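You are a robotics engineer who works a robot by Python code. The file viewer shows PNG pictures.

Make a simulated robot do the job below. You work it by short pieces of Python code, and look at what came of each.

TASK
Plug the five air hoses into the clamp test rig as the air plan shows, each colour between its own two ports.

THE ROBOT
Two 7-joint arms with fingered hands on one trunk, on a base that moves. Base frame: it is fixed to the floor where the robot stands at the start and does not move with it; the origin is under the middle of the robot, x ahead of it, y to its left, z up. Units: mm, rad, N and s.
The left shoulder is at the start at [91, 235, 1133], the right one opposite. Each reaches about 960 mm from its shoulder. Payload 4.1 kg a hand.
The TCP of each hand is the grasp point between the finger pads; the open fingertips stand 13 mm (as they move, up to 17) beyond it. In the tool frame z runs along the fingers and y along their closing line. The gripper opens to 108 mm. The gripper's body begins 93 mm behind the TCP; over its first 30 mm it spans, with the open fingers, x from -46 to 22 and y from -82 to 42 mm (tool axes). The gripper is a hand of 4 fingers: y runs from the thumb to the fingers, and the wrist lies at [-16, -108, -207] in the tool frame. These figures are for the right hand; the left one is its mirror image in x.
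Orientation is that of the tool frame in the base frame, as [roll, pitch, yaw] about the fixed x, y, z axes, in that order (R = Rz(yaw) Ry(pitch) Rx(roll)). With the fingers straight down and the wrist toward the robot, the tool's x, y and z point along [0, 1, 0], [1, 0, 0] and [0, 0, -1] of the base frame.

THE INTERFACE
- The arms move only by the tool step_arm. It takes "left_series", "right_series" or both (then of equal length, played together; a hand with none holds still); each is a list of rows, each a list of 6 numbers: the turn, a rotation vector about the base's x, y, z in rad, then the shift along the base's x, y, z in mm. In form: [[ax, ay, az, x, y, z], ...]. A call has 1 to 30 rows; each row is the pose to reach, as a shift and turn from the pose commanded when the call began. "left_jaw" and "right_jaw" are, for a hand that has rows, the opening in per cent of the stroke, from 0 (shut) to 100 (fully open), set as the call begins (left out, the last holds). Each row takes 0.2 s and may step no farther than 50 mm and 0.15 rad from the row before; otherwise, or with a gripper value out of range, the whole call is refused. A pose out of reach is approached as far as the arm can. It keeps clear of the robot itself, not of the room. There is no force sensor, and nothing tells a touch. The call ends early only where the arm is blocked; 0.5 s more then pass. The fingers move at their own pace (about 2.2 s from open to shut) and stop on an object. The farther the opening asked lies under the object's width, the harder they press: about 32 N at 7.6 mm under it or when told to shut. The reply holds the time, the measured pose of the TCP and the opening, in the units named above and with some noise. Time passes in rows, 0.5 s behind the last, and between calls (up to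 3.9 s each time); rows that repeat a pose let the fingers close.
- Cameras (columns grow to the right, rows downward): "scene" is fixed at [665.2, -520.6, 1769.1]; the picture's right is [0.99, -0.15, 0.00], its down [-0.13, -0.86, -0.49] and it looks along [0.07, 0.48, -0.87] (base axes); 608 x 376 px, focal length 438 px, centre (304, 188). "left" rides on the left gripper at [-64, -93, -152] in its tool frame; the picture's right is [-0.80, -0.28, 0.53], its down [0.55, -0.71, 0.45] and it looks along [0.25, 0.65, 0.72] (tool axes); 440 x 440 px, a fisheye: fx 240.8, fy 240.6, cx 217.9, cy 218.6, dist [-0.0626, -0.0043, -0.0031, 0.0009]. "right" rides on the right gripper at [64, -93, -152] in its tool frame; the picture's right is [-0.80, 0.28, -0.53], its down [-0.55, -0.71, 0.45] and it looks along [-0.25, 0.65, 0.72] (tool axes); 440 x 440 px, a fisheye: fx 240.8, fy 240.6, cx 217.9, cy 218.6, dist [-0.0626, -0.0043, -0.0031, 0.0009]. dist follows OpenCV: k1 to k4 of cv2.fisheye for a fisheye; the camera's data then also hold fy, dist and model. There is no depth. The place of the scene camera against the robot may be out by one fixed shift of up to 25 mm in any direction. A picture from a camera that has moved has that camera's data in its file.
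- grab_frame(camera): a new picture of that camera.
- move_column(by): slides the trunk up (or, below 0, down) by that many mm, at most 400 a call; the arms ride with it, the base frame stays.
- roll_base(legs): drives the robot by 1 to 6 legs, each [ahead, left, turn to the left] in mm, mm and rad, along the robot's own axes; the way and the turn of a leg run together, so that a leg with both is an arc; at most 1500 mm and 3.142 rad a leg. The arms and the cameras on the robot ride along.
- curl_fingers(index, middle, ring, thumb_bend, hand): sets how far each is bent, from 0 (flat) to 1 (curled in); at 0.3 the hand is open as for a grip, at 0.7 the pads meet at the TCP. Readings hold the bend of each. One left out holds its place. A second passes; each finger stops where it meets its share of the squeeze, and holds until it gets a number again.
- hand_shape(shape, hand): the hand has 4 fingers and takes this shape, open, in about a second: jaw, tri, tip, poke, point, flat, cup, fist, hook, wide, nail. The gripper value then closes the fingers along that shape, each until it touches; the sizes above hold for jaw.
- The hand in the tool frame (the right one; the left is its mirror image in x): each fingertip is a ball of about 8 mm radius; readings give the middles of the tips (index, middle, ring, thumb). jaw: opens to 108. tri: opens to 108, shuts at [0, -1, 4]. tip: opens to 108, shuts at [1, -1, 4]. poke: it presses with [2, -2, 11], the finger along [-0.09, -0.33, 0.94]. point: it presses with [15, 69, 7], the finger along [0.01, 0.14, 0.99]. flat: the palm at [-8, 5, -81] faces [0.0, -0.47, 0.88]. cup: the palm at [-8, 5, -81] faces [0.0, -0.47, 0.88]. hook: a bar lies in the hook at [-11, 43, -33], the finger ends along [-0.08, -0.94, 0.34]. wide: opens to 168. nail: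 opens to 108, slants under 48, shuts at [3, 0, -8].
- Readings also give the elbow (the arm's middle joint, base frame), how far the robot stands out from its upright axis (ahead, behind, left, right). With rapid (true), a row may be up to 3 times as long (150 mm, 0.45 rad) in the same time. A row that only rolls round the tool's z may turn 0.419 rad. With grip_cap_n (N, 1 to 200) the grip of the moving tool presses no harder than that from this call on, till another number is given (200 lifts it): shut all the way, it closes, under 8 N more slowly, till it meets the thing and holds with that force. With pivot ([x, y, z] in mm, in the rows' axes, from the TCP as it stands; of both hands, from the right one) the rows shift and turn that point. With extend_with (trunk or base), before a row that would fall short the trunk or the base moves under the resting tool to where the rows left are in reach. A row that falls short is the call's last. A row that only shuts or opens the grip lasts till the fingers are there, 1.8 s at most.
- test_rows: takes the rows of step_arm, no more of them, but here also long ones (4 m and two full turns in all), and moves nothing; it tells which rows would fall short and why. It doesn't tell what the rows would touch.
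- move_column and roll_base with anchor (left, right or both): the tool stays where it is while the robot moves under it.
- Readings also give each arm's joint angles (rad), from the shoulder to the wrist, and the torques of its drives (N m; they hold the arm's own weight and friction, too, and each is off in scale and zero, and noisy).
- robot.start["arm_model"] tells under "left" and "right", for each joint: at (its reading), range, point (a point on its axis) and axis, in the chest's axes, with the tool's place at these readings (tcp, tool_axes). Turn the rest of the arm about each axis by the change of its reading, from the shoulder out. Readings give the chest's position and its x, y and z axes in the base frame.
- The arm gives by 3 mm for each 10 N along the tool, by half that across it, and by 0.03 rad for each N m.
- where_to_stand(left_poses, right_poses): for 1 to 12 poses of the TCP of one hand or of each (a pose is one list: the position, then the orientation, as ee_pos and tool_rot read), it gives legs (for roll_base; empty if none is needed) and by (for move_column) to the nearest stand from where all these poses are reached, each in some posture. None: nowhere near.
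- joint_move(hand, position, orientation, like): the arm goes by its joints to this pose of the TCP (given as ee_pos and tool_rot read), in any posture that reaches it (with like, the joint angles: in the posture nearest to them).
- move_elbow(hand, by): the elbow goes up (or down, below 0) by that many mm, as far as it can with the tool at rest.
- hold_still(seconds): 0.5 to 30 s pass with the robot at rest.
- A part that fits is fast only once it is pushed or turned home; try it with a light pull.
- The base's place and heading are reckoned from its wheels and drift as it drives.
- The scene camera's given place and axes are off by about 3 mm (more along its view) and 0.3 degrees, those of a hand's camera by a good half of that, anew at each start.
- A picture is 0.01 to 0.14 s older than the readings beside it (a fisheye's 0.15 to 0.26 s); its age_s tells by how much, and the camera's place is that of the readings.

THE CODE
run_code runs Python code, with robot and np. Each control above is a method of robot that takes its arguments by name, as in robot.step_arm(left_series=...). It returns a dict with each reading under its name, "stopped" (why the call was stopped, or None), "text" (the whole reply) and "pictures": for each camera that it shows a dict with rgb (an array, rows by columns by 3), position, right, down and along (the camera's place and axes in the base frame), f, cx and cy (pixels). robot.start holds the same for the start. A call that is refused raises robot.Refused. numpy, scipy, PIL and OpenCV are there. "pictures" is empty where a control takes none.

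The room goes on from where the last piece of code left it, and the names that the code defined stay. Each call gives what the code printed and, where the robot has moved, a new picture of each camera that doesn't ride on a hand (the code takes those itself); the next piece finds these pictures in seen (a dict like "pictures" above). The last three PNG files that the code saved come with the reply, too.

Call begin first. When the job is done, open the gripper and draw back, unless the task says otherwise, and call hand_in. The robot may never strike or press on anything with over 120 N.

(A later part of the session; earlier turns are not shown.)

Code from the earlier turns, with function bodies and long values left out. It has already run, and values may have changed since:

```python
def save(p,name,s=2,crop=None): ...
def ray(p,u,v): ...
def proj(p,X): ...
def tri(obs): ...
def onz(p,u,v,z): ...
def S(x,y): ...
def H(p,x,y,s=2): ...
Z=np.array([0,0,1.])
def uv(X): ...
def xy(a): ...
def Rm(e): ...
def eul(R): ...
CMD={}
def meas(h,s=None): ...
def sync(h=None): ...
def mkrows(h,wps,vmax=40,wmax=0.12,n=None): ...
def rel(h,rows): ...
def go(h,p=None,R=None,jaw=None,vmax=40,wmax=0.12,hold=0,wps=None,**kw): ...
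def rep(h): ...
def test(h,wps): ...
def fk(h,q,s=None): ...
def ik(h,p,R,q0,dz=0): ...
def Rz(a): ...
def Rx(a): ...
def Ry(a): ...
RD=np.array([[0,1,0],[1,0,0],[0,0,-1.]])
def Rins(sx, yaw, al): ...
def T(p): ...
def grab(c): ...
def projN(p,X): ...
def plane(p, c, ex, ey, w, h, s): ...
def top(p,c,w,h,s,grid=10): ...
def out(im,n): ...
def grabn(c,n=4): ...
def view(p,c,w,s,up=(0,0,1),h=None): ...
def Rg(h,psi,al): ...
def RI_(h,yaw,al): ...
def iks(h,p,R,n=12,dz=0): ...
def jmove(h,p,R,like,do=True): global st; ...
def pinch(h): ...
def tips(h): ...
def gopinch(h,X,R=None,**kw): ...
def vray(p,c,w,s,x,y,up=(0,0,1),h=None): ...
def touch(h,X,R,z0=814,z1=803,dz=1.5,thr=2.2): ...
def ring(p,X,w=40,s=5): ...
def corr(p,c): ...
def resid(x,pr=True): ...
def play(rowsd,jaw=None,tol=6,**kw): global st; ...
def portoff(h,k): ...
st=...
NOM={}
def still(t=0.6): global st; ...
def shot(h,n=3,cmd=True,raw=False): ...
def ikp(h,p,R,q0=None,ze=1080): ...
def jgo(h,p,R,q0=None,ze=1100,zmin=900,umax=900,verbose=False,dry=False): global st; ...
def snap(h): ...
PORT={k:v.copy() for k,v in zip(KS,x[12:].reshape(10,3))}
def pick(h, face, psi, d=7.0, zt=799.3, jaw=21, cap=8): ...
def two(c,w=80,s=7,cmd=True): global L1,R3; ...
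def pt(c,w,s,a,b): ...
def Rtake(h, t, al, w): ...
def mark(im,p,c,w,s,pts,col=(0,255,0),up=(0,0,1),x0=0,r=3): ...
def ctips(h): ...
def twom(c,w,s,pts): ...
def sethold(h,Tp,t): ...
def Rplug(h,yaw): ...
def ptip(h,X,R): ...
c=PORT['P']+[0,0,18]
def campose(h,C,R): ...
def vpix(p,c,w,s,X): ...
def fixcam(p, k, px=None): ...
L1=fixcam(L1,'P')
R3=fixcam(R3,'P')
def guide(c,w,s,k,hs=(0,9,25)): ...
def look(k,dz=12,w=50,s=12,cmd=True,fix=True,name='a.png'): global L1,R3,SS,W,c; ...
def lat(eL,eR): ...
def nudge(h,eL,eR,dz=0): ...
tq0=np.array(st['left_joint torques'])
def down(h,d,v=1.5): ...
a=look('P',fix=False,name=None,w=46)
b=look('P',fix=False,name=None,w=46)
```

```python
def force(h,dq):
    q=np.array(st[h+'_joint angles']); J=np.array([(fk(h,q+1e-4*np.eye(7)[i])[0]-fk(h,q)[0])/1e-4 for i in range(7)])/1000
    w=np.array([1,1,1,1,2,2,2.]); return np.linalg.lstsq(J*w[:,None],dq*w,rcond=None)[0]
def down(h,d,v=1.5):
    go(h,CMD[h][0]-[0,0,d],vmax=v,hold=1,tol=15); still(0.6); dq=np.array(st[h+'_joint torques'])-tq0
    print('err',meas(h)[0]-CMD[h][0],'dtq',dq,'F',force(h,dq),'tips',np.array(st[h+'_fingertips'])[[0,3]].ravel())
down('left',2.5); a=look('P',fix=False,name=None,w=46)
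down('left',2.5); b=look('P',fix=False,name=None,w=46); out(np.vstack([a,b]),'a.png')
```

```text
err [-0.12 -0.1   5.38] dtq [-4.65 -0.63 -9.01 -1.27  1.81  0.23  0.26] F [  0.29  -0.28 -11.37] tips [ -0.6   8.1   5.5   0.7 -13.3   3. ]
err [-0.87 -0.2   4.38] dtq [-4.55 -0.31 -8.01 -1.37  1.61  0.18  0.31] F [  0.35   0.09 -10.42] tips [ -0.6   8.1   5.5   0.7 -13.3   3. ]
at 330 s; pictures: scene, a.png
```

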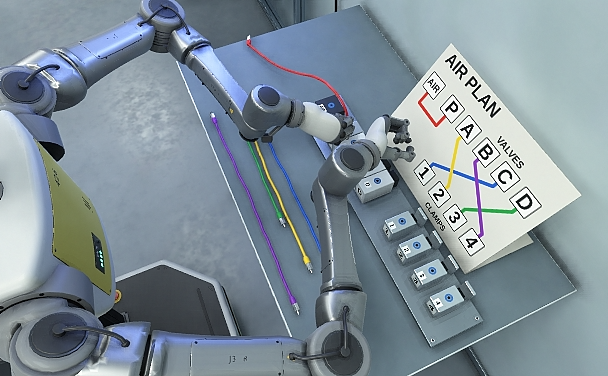

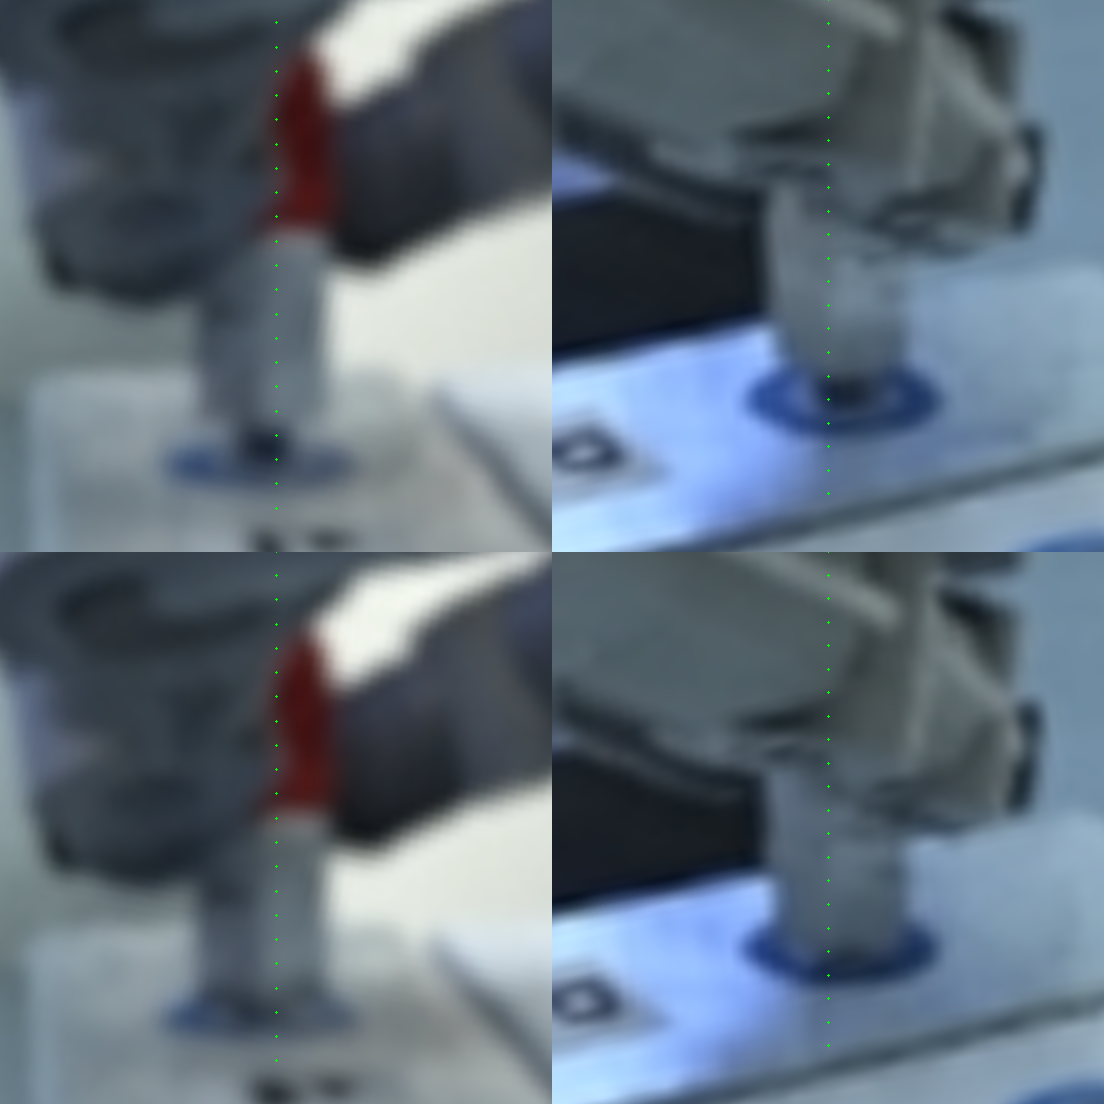

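```python
down('left',2.0); a=look('P',fix=False,name=None,w=46)
down('left',2.0); b=look('P',fix=False,name=None,w=46); out(np.vstack([a,b]),'a.png')
```

```text
err [-1.08  0.17  4.78] dtq [-5.32 -0.82 -8.7  -0.69  1.67  0.22  0.34] F [ -1.97   0.15 -10.74] tips [ -0.6   8.1   5.5   0.7 -13.3   3. ]
err [-1.07 -0.15  6.38] dtq [ -6.61  -1.72 -11.31  -1.28   2.26   0.35   0.47] F [ -0.19  -1.14 -14.9 ] tips [ -0.6   8.1   5.5   0.7 -13.3   3. ]
at 334 s; pictures: scene, a.png
```

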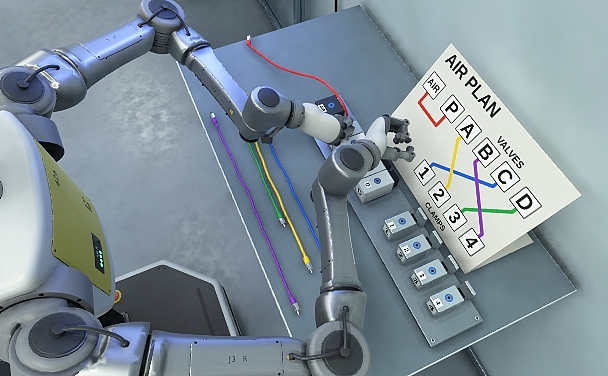

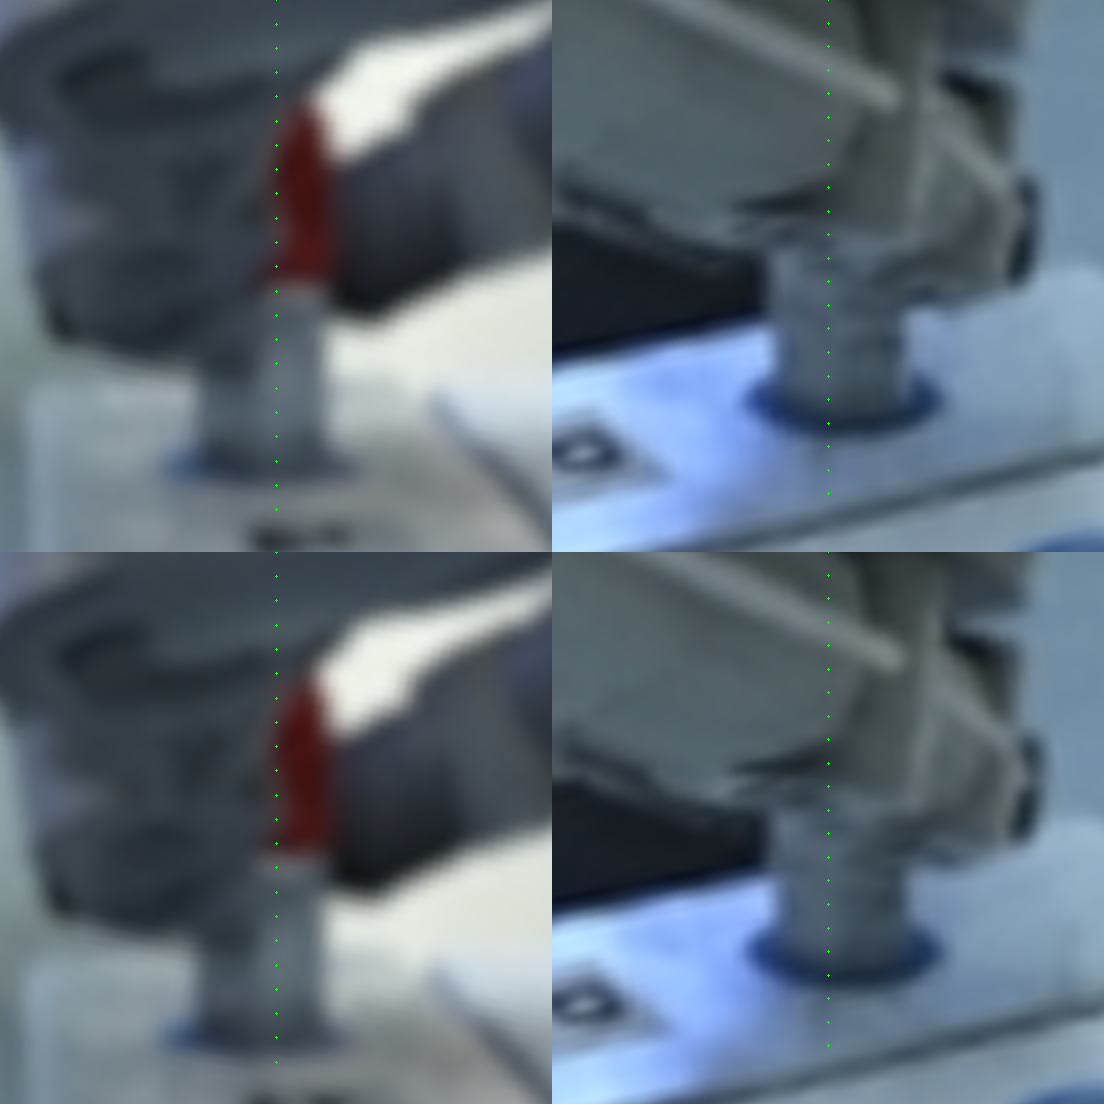

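```python
down('left',2.0); a=look('P',fix=False,name=None,w=46)
down('left',-8.0,v=2); b=look('P',fix=False,name=None,w=46)
down('left',-3.0,v=1.5); d=look('P',fix=False,name=None,w=46); out(np.vstack([a,b,d]),'a.png')
```

```text
err [ 0.41 -0.45  8.98] dtq [ -7.64  -2.05 -12.7   -0.96   2.59   0.39   0.48] F [ -1.78  -1.02 -16.36] tips [ -0.6   8.1   5.5   0.7 -13.3   3. ]
err [0.28 0.2  1.38] dtq [-1.36 -0.16 -2.96 -0.42  0.49 -0.32  0.  ] F [-0.4   0.56 -3.22] tips [ -2.4   8.2   5.    0.7 -13.3   3. ]
err [ 1.42  0.2  -0.62] dtq [ 3.78  2.39  6.72  0.39 -1.43 -0.39 -0.17] F [-0.8   2.56  9.54] tips [ -1.9   8.5   5.4   0.7 -13.3   3. ]
at 341 s; pictures: scene, a.png
```

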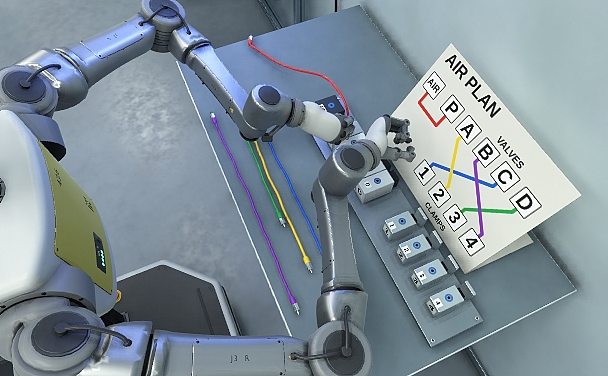

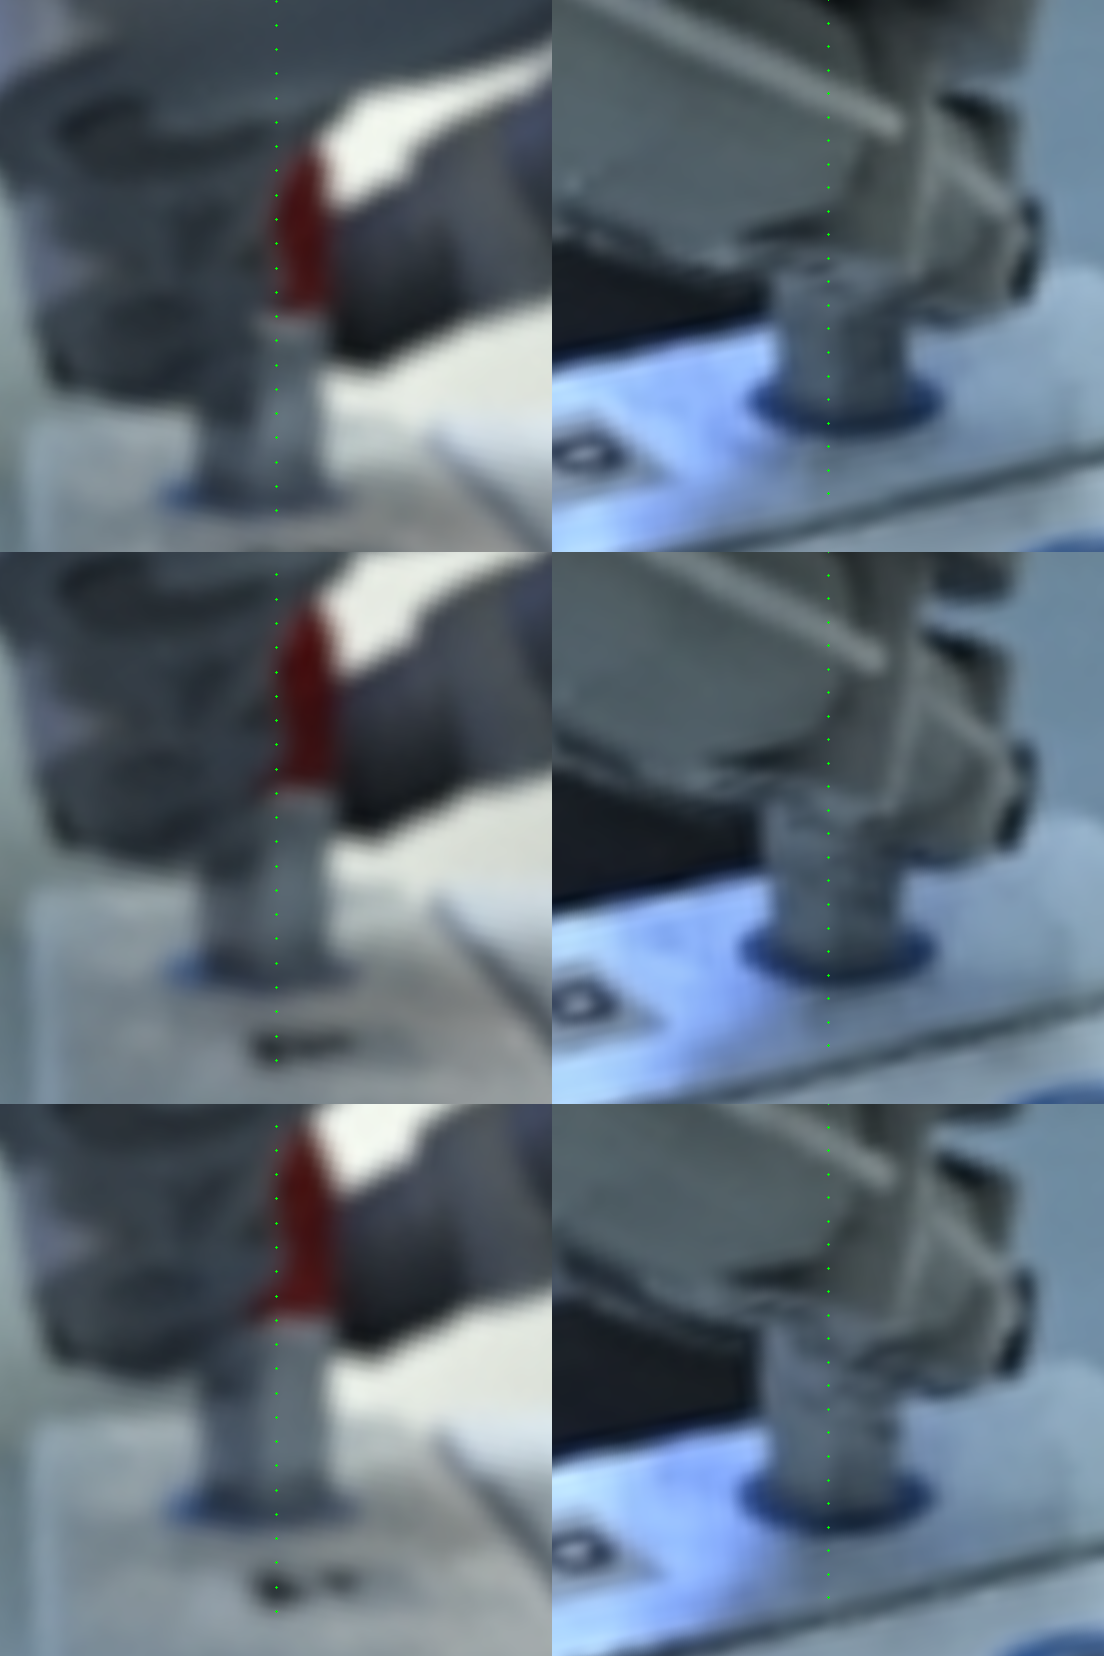

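```python
down('left',8.0,v=2); down('left',-5.5,v=2)
go('left',jaw=24,hold=5)
Rl=CMD['left'][1]; go('left',CMD['left'][0]-Rl[:,2]*30,vmax=8); go('left',CMD['left'][0]-Rl[:,2]*40+[-20,0,0],vmax=15); still(1.0)
a=look('P',dz=25,fix=False,name=None,w=80,s=7); out(a,'a.png'); save(R3,'r.png'); save(L1,'l.png')
```

```text
err [ 0.77 -1.38  5.58] dtq [-2.24 -0.47 -4.98 -1.42  0.97  0.    0.21] F [ 2.61 -0.74 -6.99] tips [ -1.3   7.7   4.9   0.7 -13.3   3. ]
err [-0.73  0.69 -0.92] dtq [ 0.08  0.5  -0.66 -1.02  0.08 -0.09  0.1 ] F [ 2.46  0.06 -1.28] tips [ -1.3   7.7   4.9   0.7 -13.3   3. ]
at 352 s; pictures: scene, a.png, r.png, l.png
```

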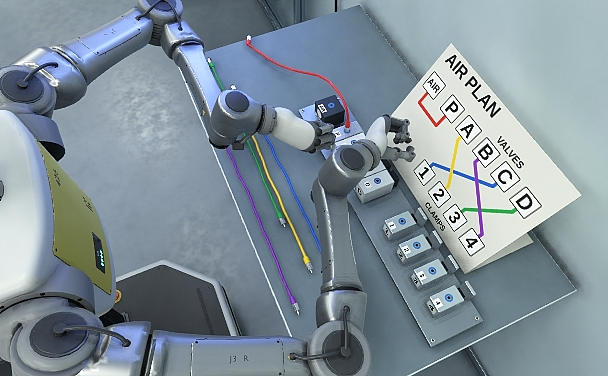

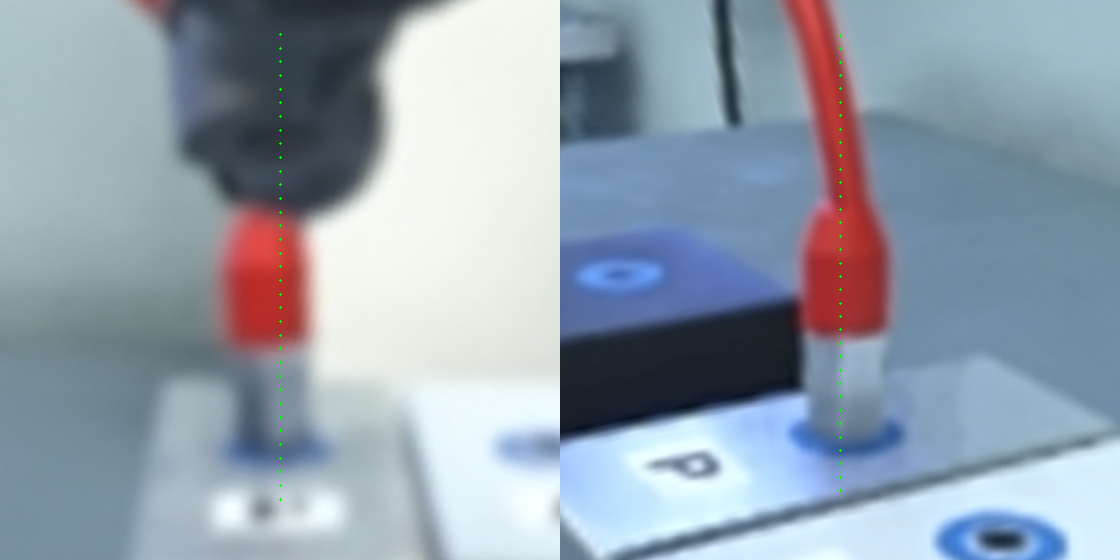

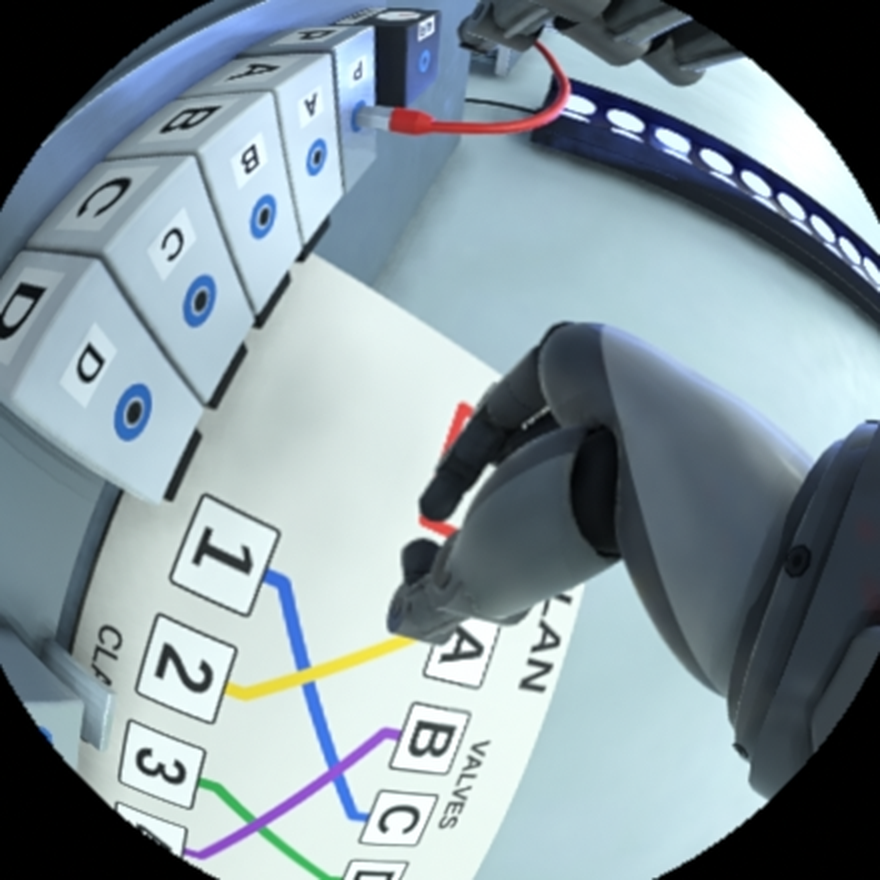

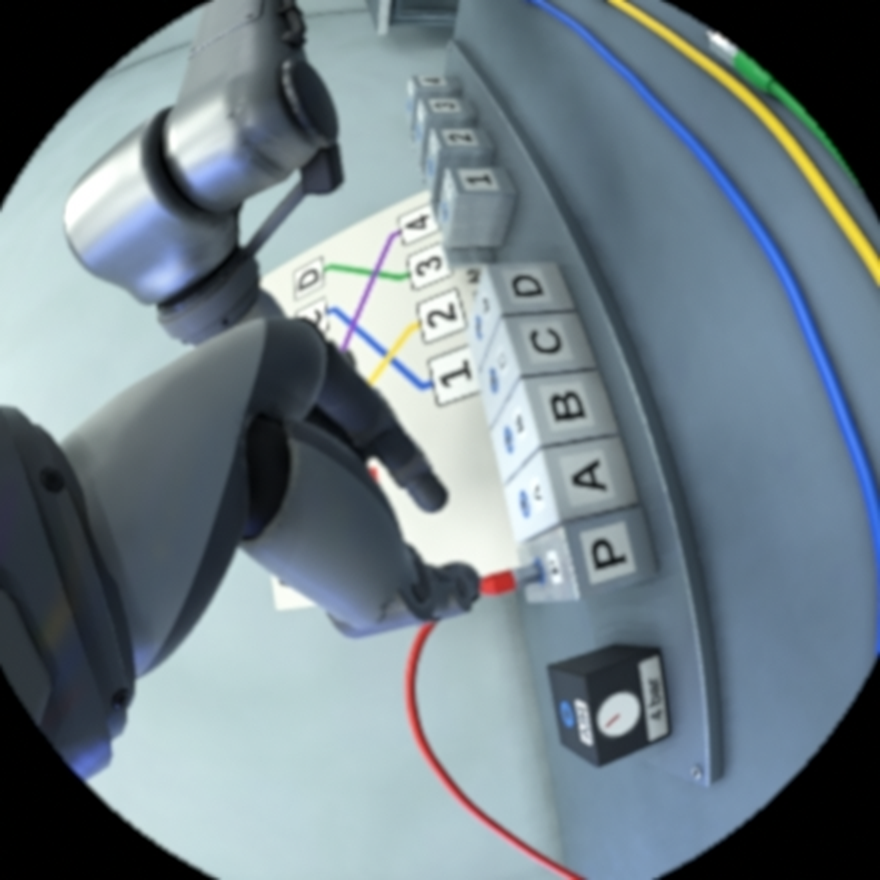

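```python
go('right',CMD['right'][0]+[-120,-80,40],vmax=25)
go('left',CMD['left'][0]+[-70,20,30],vmax=20)
S1=T(robot.grab_frame(camera='scene')['pictures']['scene']); print(onz(S1,249,41,805),onz(S1,260,54,805))
for X in ([760,240,980],[780,200,980]):
  for rg_,rt in [(-20,65),(-10,80),(70,-20)]:
    a=ikp('left',np.array(X,float),Ry(-rg_)@RD); print(X,rg_,rt,'giver',a[0],round(a[1],1),round(a[2],2))
    for r in iks('right',X,Ry(-rt)@Rg('right',90,42),10)[:4]: print('     taker',r)
for yaw in (10,30):
    for r in iks('right',PORT['AIR']+[0,0,25],RI_('right',yaw,40),10)[:4]: print('ins',yaw,r)
```

```text
[779.17 362.74 805.  ] [790.15 296.58 805.  ]
[760, 240, 980] -20 65 giver [ 0.78  1.33 -0.47  1.82  1.37 -1.61  0.59] 0.0 0.4
     taker (0.05, array([ 1.18, -0.35, -1.1 ,  1.09,  2.22,  0.9 , -1.2 ]), array([ 518.54, -244.63,  980.81]))
     taker (0.04, array([ 1.28, -0.36, -1.49,  0.71, -0.93, -0.95,  2.51]), array([ 518.73, -232.28,  997.74]))
[760, 240, 980] -10 80 giver [ 0.6   1.35 -0.33  1.95  1.25 -1.47  0.63] 0.0 0.54
     taker (0.02, array([ 1.22, -0.38, -1.27,  0.94,  1.94,  0.99, -0.96]), array([ 510.18, -230.24,  985.92]))
[760, 240, 980] 70 -20 giver [-0.1   0.57  0.2   1.92 -0.8  -0.02  1.41] 0.0 0.59
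     taker (0.15, array([ 1.82, -0.25, -1.43,  0.8 ,  1.43, -0.79,  1.89]), array([ 547.11, -214.38, 1169.9 ]))
     taker (0.07, array([ 1.87, -0.33, -1.83,  0.27, -0.82,  0.76, -1.93]), array([ 528.19, -191.72, 1163.28]))
[780, 200, 980] -20 65 giver [ 0.88  1.27 -0.57  1.82  1.34 -1.62  0.67] 0.0 0.39
     taker (0.18, array([ 1.17, -0.22, -1.13,  1.23,  2.28,  0.91, -1.21]), array([ 542.9 , -285.71,  976.33]))
[780, 200, 980] -10 80 giver [ 0.73  1.3  -0.46  1.95  1.22 -1.49  0.72] 0.0 0.52
     taker (0.14, array([ 1.16, -0.26, -1.25,  1.11,  1.93,  0.96, -1.02]), array([ 532.98, -274.88,  970.33]))
[780, 200, 980] 70 -20 giver [ 0.12  1.39 -0.62  1.9  -1.25 -0.87  2.5 ] 0.0 0.51
     taker (0.28, array([ 1.76, -0.12, -1.43,  0.97,  1.36, -0.8 ,  1.93]), array([ 577.26, -259.37, 1170.83]))
     taker (0.23, array([ 1.79, -0.17, -1.49,  0.47, -1.28,  0.78, -1.83]), array([ 565.4 , -239.96, 1169.6 ]))
ins 10 (0.69, array([ 1.26,  0.29, -1.34,  1.45,  0.59, -0.59, -0.27]), array([ 610.35, -458.45, 1034.6 ]))
ins 10 (0.66, array([ 1.26,  0.26, -1.07,  1.14, -2.05,  0.58,  2.18]), array([ 611.31, -449.15, 1037.76]))
ins 30 (0.75, array([ 1.33,  0.34, -1.3 ,  1.4 ,  1.41, -0.46, -1.15]), array([ 618.93, -470.34, 1068.19]))
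ins 30 (0.69, array([ 1.28,  0.29, -1.24,  0.97, -1.11,  0.55,  1.2 ]), array([ 613.16, -454.67, 1043.91]))
ins 30 (0.65, array([ 1.61,  0.35, -1.91,  1.3 ,  0.62,  0.14,  0.02]), array([ 628.76, -446.75, 1158.97]))
ins 30 (0.27, array([ 1.87,  0.21, -2.08,  1.04, -2.56, -0.36, -2.73]), array([ 611.79, -367.16, 1233.83]))
at 355 s; pictures: scene
```

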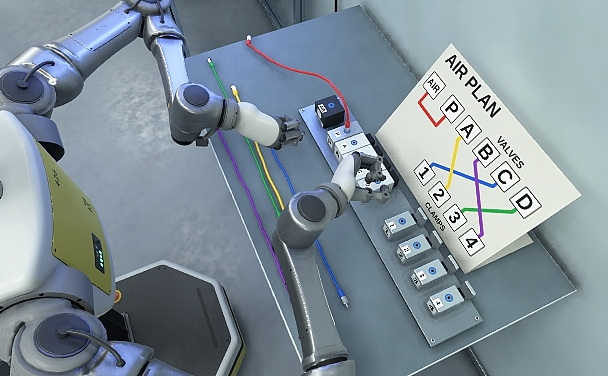

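```python
def shift_base(dv,du=0):
    global st
    a0=st['robot x, y, heading']; d=xy([du,dv,0]); hd=a0[2]
    st=robot.roll_base(legs=[[float(d[0]*np.cos(hd)+d[1]*np.sin(hd)),float(-d[0]*np.sin(hd)+d[1]*np.cos(hd)),0.0]])
    print(st['stopped'],a0,st['robot x, y, heading'],uv(list(st['robot x, y, heading'][:2])+[0])); still(); sync()
def register(p,keys):
    A=[];B=[]
    for k in keys:
        r=ring(p,PORT[k],w=50)
        if r is not None: A.append(PORT[k]);B.append(r[0]); print(k,r[0]-PORT[k])
    return np.array(A),np.array(B)
jgo('right',[720,-380,1020],RI_('right',10,45),verbose=True)
jgo('left',[700,-40,1000],RD,verbose=True)
shift_base(230)
jgo('right',[790,-200,990],RI_('right',0,50),verbose=True); still()
R3=shot('right'); A,B=register(R3,['AIR','A','B','C','D','1','2'])
st=robot.hand_shape(shape='nail',hand='left');go('left',jaw=21,hold=4,grip_cap_n=8)
jgo('left',[770,380,920],RD,verbose=True); go('left',[770,385,870]); still()
L1=shot('left'); out(top(L1,[780,340,805.5],120,90,7),'a.png')
```

```text
ik [ 0.88  1.25 -0.66  2.04 -1.5   0.81  2.  ] 0.0 0.47 path [ 709.22 -380.    990.7 ] [ 839.02 -261.25 1151.9 ]
ik [ 1.11  1.13 -0.91  2.48  0.98 -1.67  1.49] 0.0 0.03 path [ 700.01 -107.18  957.23] [ 733.85  -40.   1000.  ]
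None [206.6, -171.0, 0.254] [150.9, 43.1, 0.247] [156.93   1.21   0.  ]
ik [ 0.91  1.22 -0.78  2.21  1.26 -0.83 -0.62] 0.0 0.3 path [ 690.44 -200.    990.  ] [ 838.03  -88.39 1228.46]
A [-0.33 -8.18  0.  ]
B [-0.43 -8.23  0.  ]
C [-0.69 -8.27  0.  ]
D [-1.02 -8.21  0.  ]
1 [-2.01 -8.13  0.  ]
ik [ 0.62  1.39 -0.67  2.16  0.91 -1.17  1.  ] 0.0 0.36 path [696.49 180.47 920.  ] [ 770.    380.   1001.68]
at 375 s; pictures: scene, a.png
```

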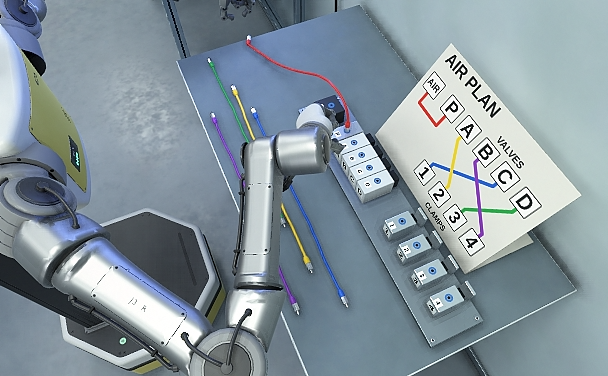

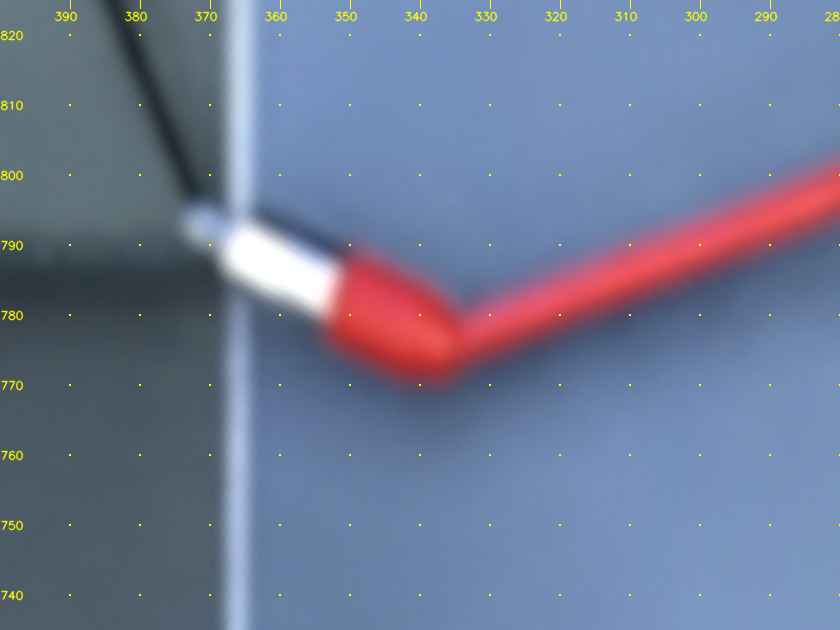

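```python
def apply_reg(A,B):
    a=A.mean(0);b=B.mean(0); th=np.arctan2(np.sum(np.cross(A-a,B-b)[:,2]),np.sum((A-a)*(B-b))); print('rot',np.degrees(th),'shift',b-a)
    for k in PORT: PORT[k]=Rz(np.degrees(th))@(PORT[k]-a)+b
apply_reg(A,B)
La=L1
go('left',[720,430,880],Ry(-30)@RD); still(); L1=shot('left')
out(np.vstack([top(L1,[780,340,805.5],120,70,7),view(L1,[785,345,805],120,7,h=70)]),'a.png')
```

```text
rot -0.4255887477923055 shift [-0.89 -8.2   0.  ]
at 377 s; pictures: scene, a.png
```

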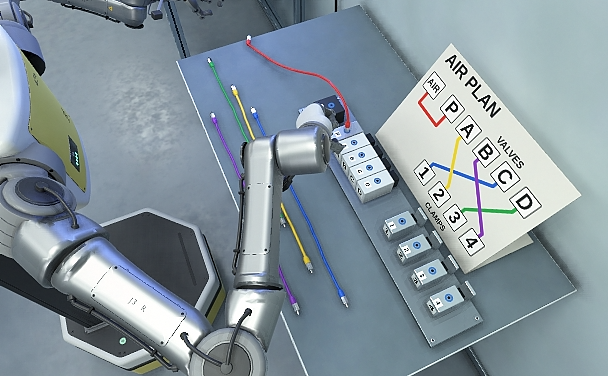

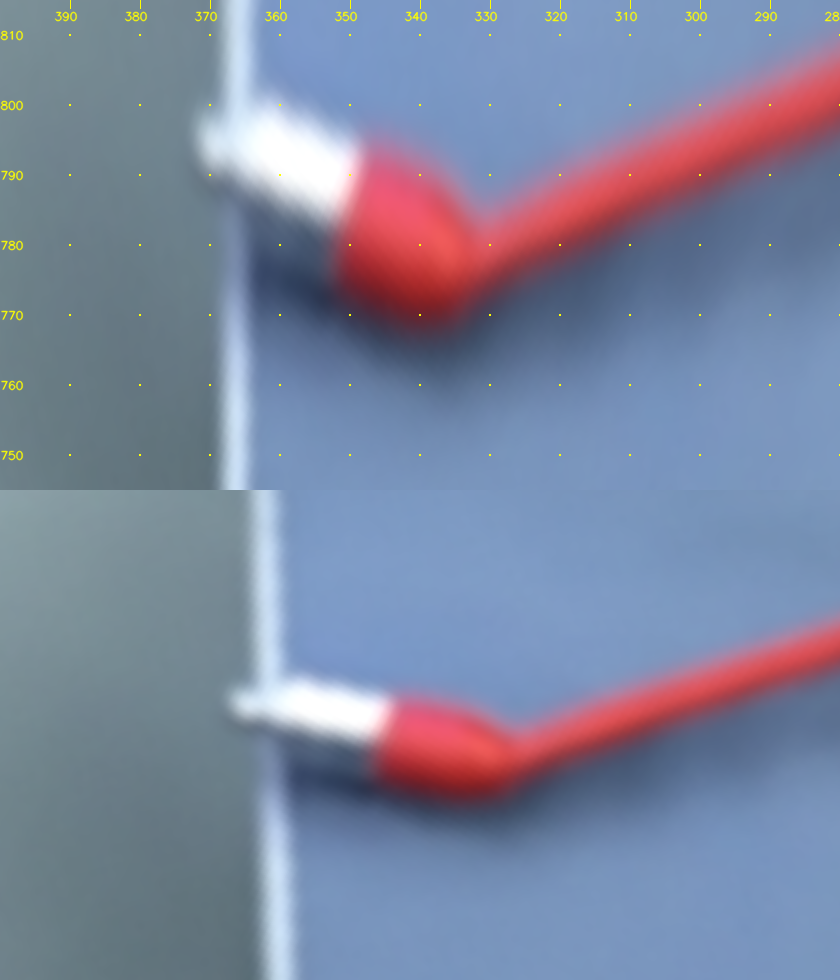

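```python
go('left',[780,365,860],Rg('left',70+180,0))
pick('left',(790.3,365.0),70,d=8.0,zt=799.8,jaw=19)
L1=shot('left'); out(view(L1,CMD['left'][0],90,8),'a.png')
```

```text
left p [789.81 358.78 801.2 ] err [ 1.42 -0.96  1.4 ] roterr(mrad) [ 0.74 -0.9   0.74] w 20.9 q [0.621, 1.309, -0.916, 1.981, 0.895, -0.798, 0.66] elb [ 397.8   585.38 1067.8 ]
dtorque [-1.42 -0.9  -3.27  0.87  0.19 -0.15  0.  ] [[806.33 351.28 809.41]
 [772.12 363.71 810.49]]
8.5 [[-2.8, 12.1, -8.2], [9.0, -3.7, -57.9], [27.4, -6.2, -66.4], [-1.9, -11.6, -9.0]]
4.1 [[-3.2, 9.4, -8.3], [9.1, -1.9, -64.1], [27.3, -4.0, -70.1], [-2.2, -9.9, -9.4]]
at 386 s; pictures: scene, a.png
```

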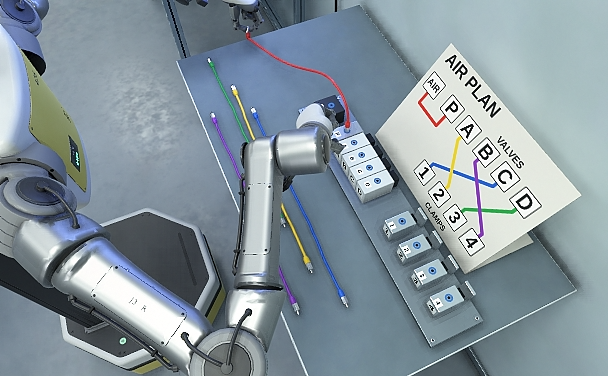

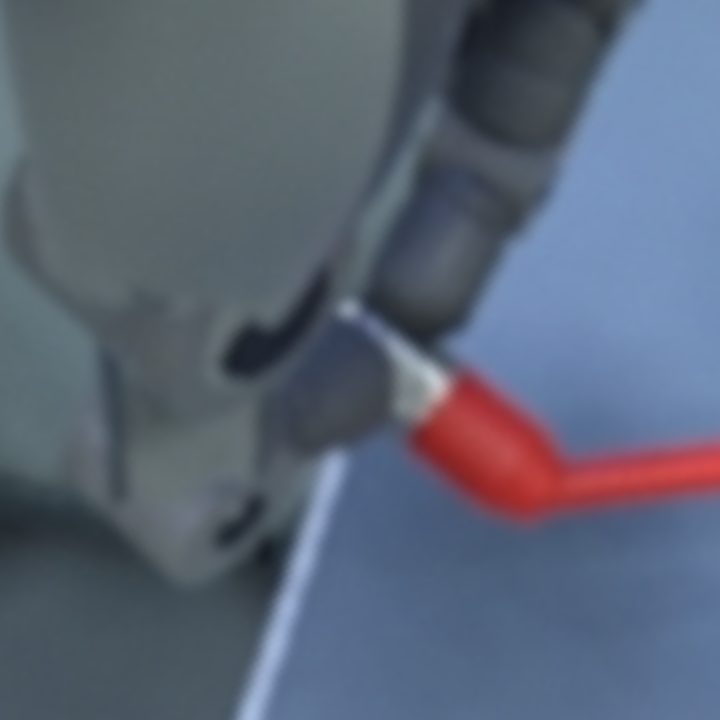

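```python
RGv=Ry(25)@RD
go('left',wps=[([785,320,900],RD),([770,240,960],RGv)],vmax=15,wmax=0.08); rep('left'); print(st['left_fingertips'])
st=robot.hand_shape(shape='tip',hand='right'); go('right',jaw=27,hold=4,grip_cap_n=20)
RT=Ry(-55)@Rg('right',90,42)
X=np.array([770,222,960.])-RT[:,2]*90
for r in iks('right',X,RT,12)[:5]: print(r)
print(st['right_joint angles'])
```

```text
left p [770.22 239.89 960.7 ] err [ 0.22 -0.11  0.7 ] roterr(mrad) [0.99 5.26 4.68] w 4.1 q [1.138, 1.084, -0.887, 1.97, 1.377, -1.663, 1.093] elb [ 526.8  502.7 1123.7]
[[-3.2, 9.4, -8.3], [9.1, -1.9, -64.1], [27.3, -4.0, -70.1], [-2.2, -9.9, -9.4]]
(0.55, array([ 0.62,  0.23, -1.07,  1.96, -0.75, -0.85,  1.62]), array([ 466.88, -275.96,  836.31]))
(0.06, array([ 2.11,  0.14, -2.51,  2.06, -0.19, -1.72, -2.94]), array([ 578.49, -107.1 , 1304.2 ]))
(0.0, array([ 0.09, -0.4 , -0.31,  1.99, -2.71,  0.6 ,  2.86]), array([282.78, -76.35, 789.93]))
[0.901, 1.223, -0.766, 2.225, 1.255, -0.836, -0.613]
at 394 s; pictures: scene
```

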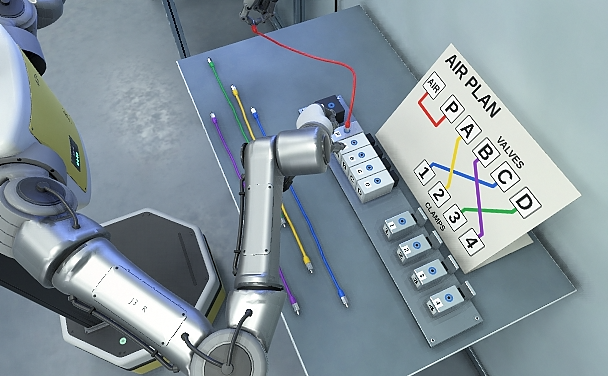

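```python
go('right',[720,-150,1020],vmax=25)
QT=[1,.4,-1.4,1.9,-.7,-.9,2.1]
jgo('right',X,RT,q0=QT,ze=1020,dry=True)
jgo('right',X,RT,q0=QT,ze=1020,umax=850); rep('right'); still()
c=np.array([770,225,960.]); out(two(c,80,8),'a.png'); save(R3,'r.png')
```

```text
ik [ 1.14  0.47 -1.56  1.98 -0.71 -1.23  2.22] 0.0 0.54 path [ 715.21 -149.98  977.23] [ 792.46  161.78 1023.47]
right p [715.65 161.73 998.5 ] err [ 0.44 -0.05  0.14] roterr(mrad) [-1.21 -1.57 -3.05] w 26.8 q [1.236, 0.476, -1.653, 1.995, -0.684, -1.311, 2.306] elb [ 599.2  -311.67 1036.9 ]
at 400 s; pictures: scene, a.png, r.png
```

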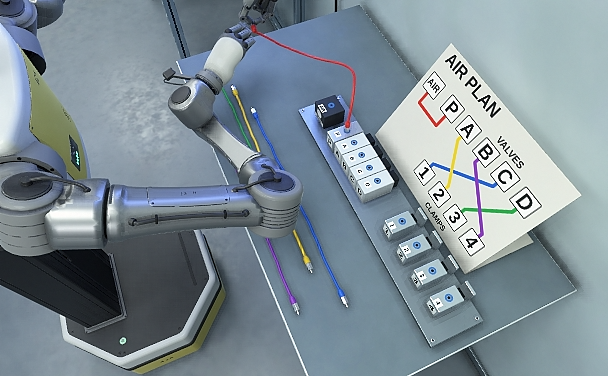

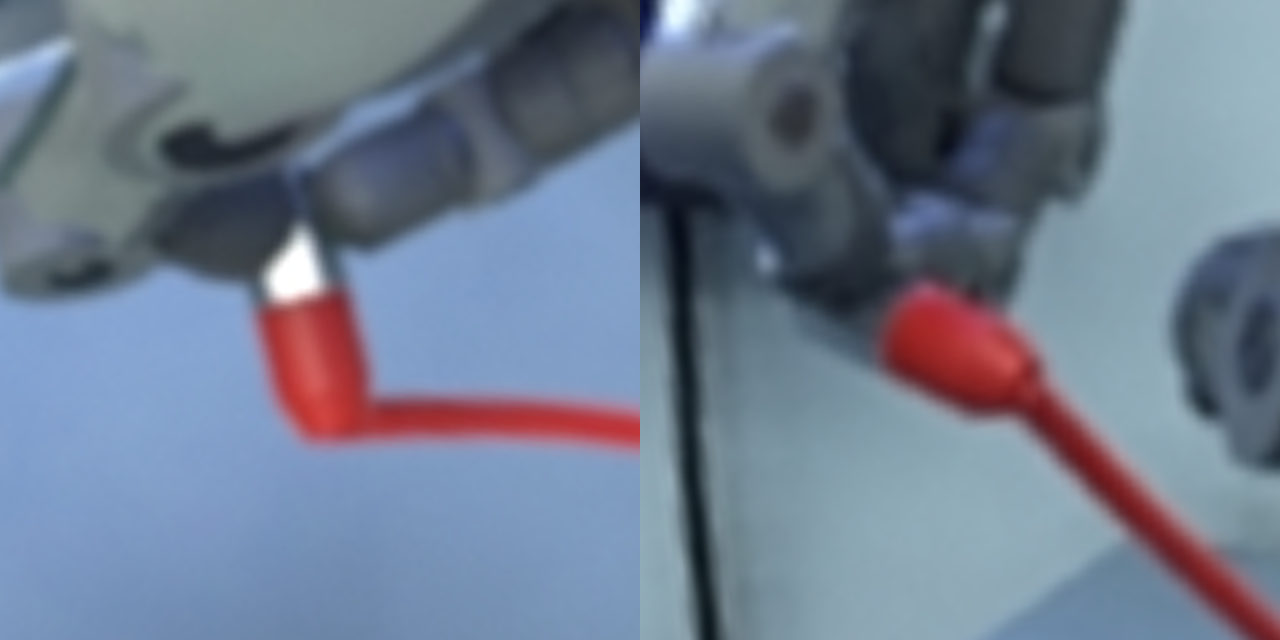

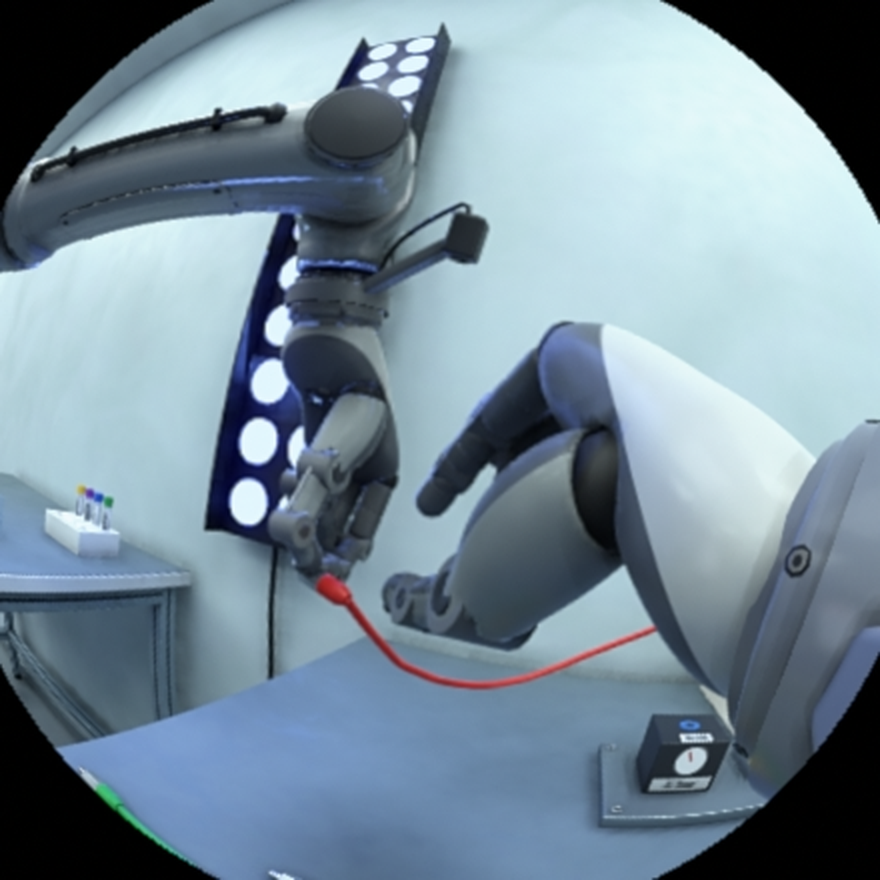

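```python
J=pt(c,80,8,(303,300),(910,328)); Bk=pt(c,80,8,(330,428),(1028,388))
t=(J-Bk)/np.linalg.norm(J-Bk); print(t,np.linalg.norm(J-Bk)); print(CMD['left'][1].T@(J-CMD['left'][0]),CMD['left'][1].T@t)
RT=Rtake('right',t,45,Ry(-55)@[0,0,-1.])
G=J-4.0*t
pT=G-RT@np.array([0.5,-1.5,3.5])
print(test('right',[(pT-RT[:,2]*60,RT),(pT,RT)]))
go('right',wps=[(pT-RT[:,2]*60,RT),(pT-RT[:,2]*22,RT)],vmax=20); still(); rep('right');print(st['right_fingertips'])
out(twom(c,80,8,[J,Bk]+list(ctips('right')[[0,3]])),'a.png')
```

```text
[768.78 229.98 958.44] [1.3, 1.3]
[766.1  213.49 953.33] [0.2, 0.2]
[0.15 0.94 0.29] 17.475960838752528
[-10.02  -0.45   1.93] [ 0.94  0.02 -0.33]
every row is in reach
right fingertips at the last pose, as now bent (base frame): [[695.0, 421.0, 975.0], [658.0, 372.0, 960.0], [663.0, 357.0, 948.0], [667.0, 426.0, 940.0]]
right p [752.61 205.96 962.4 ] err [ 1.06 -1.69 -0.58] roterr(mrad) [-1.05  0.32 -2.66] w 26.8 q [1.1, 0.243, -1.613, 1.604, -0.906, -1.391, 2.637] elb [ 581.49 -240.44  963.8 ]
[[0.9, 21.4, 4.2], [-8.7, -4.3, -50.9], [-27.2, -7.7, -59.5], [-1.1, -23.1, 3.1]]
at 402 s; pictures: scene, a.png
```

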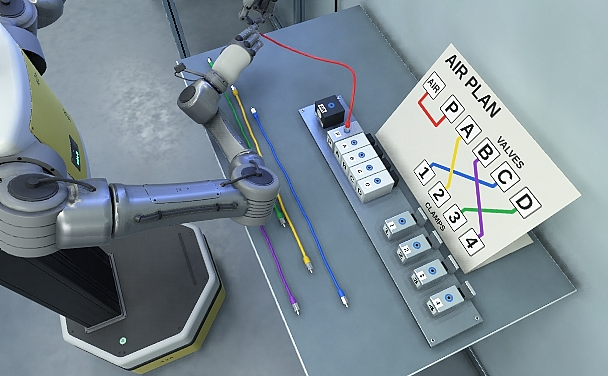

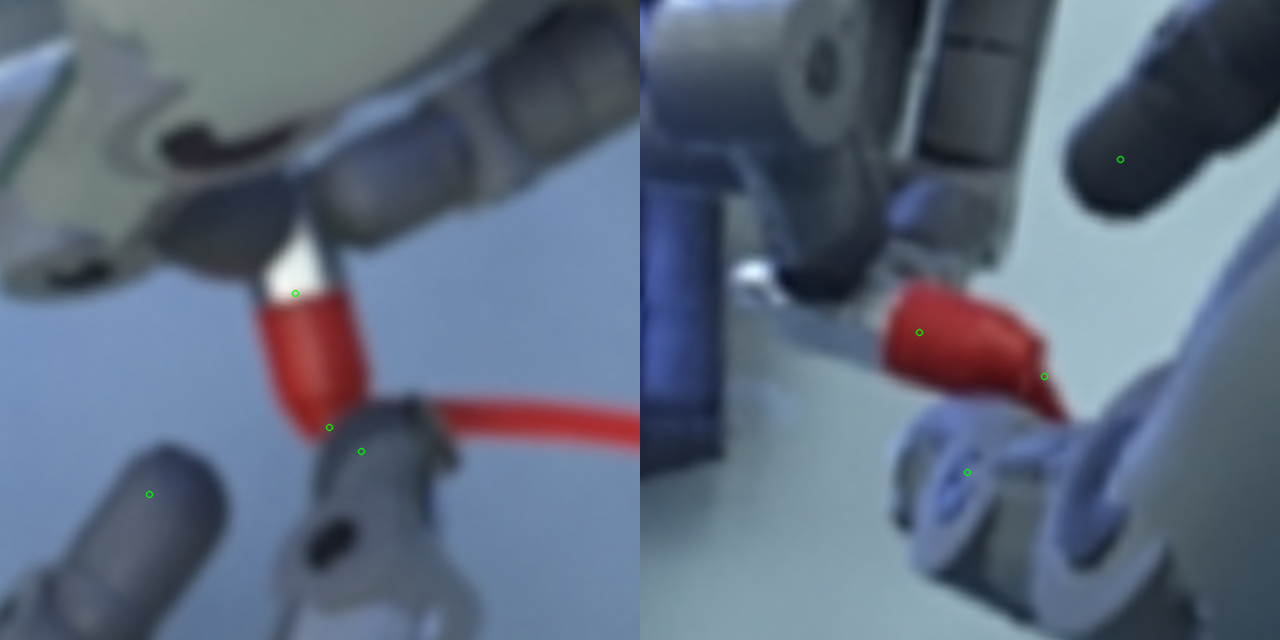

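```python
def armpts(h): 
    P=fk(h,st[h+'_joint angles'])[2]; print(h,'elbow',P[3],'wrist',P[5],P[6],'cam',CMD[h][0]+CMD[h][1]@NOM[h][0])
armpts('right')
go('right',pT,vmax=7); still(); rep('right')
out(twom(c,64,10,[G]+list(ctips('right')[[0,3]])),'a.png')
```

```text
right elbow [ 577.76 -238.39  964.3 ] wrist [553.23  89.45 910.45] [601.55 109.06 927.95] cam [565.58 174.82 959.53]
right p [767.77 221.69 958.1 ] err [ 0.97 -1.27 -0.69] roterr(mrad) [-2.33  0.37 -4.06] w 26.8 q [1.107, 0.204, -1.6, 1.52, -0.902, -1.353, 2.669] elb [ 577.3  -227.14  963.9 ]
at 404 s; pictures: scene, a.png
```

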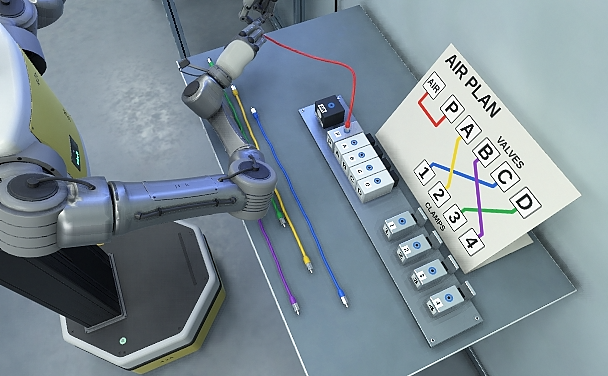

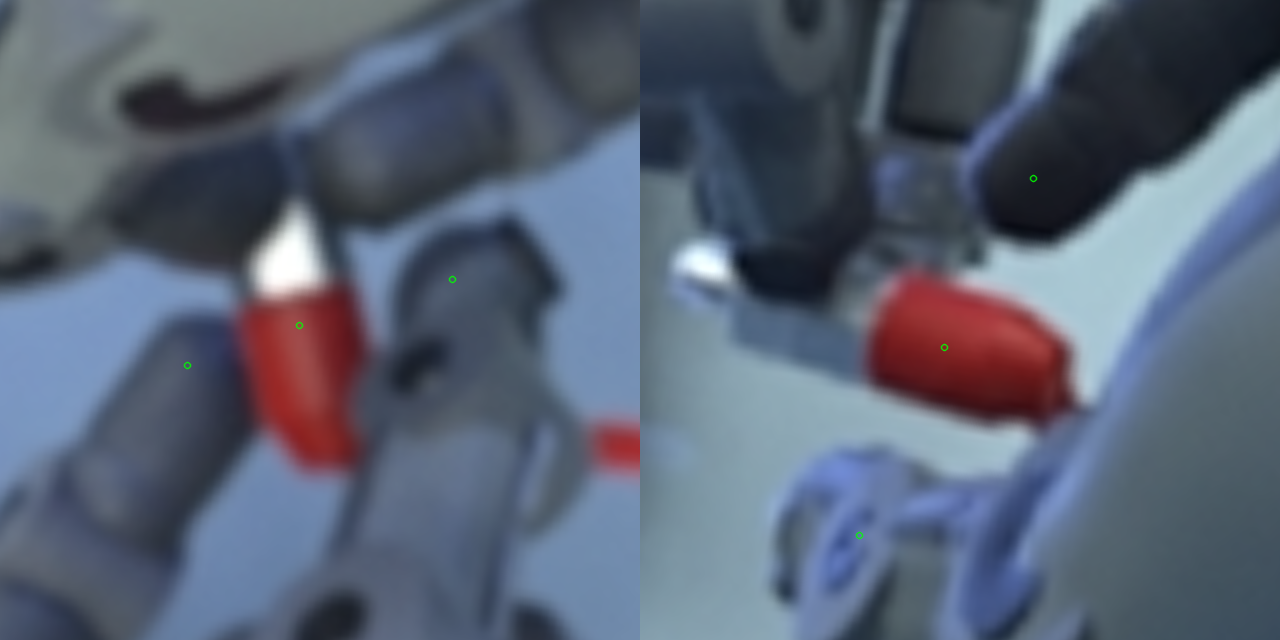

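```python
go('right',jaw=0,hold=5,grip_cap_n=20); still(); print(st['right_grip_width'],st['right_fingertips'])
a=twom(c,70,8,list(ctips('right')[[0,3]])+[G])
go('left',jaw=30,hold=5); 
go('left',CMD['left'][0]-RGv[:,2]*15+[0,15,0],vmax=8); still(); print(st['right_grip_width'],st['right_fingertips'])
b=twom(c,70,8,list(ctips('right')[[0,3]])+[G])
out(np.vstack([a,b]),'a.png')
```

```text
3.2 [[1.1, 8.0, 4.6], [-9.1, -1.6, -62.9], [-26.7, -3.8, -72.2], [0.2, -12.4, 3.5]]
2.2 [[1.1, 8.0, 4.6], [-9.1, -1.6, -62.9], [-26.7, -3.8, -72.2], [0.2, -12.4, 3.5]]
at 412 s; pictures: scene, a.png
```

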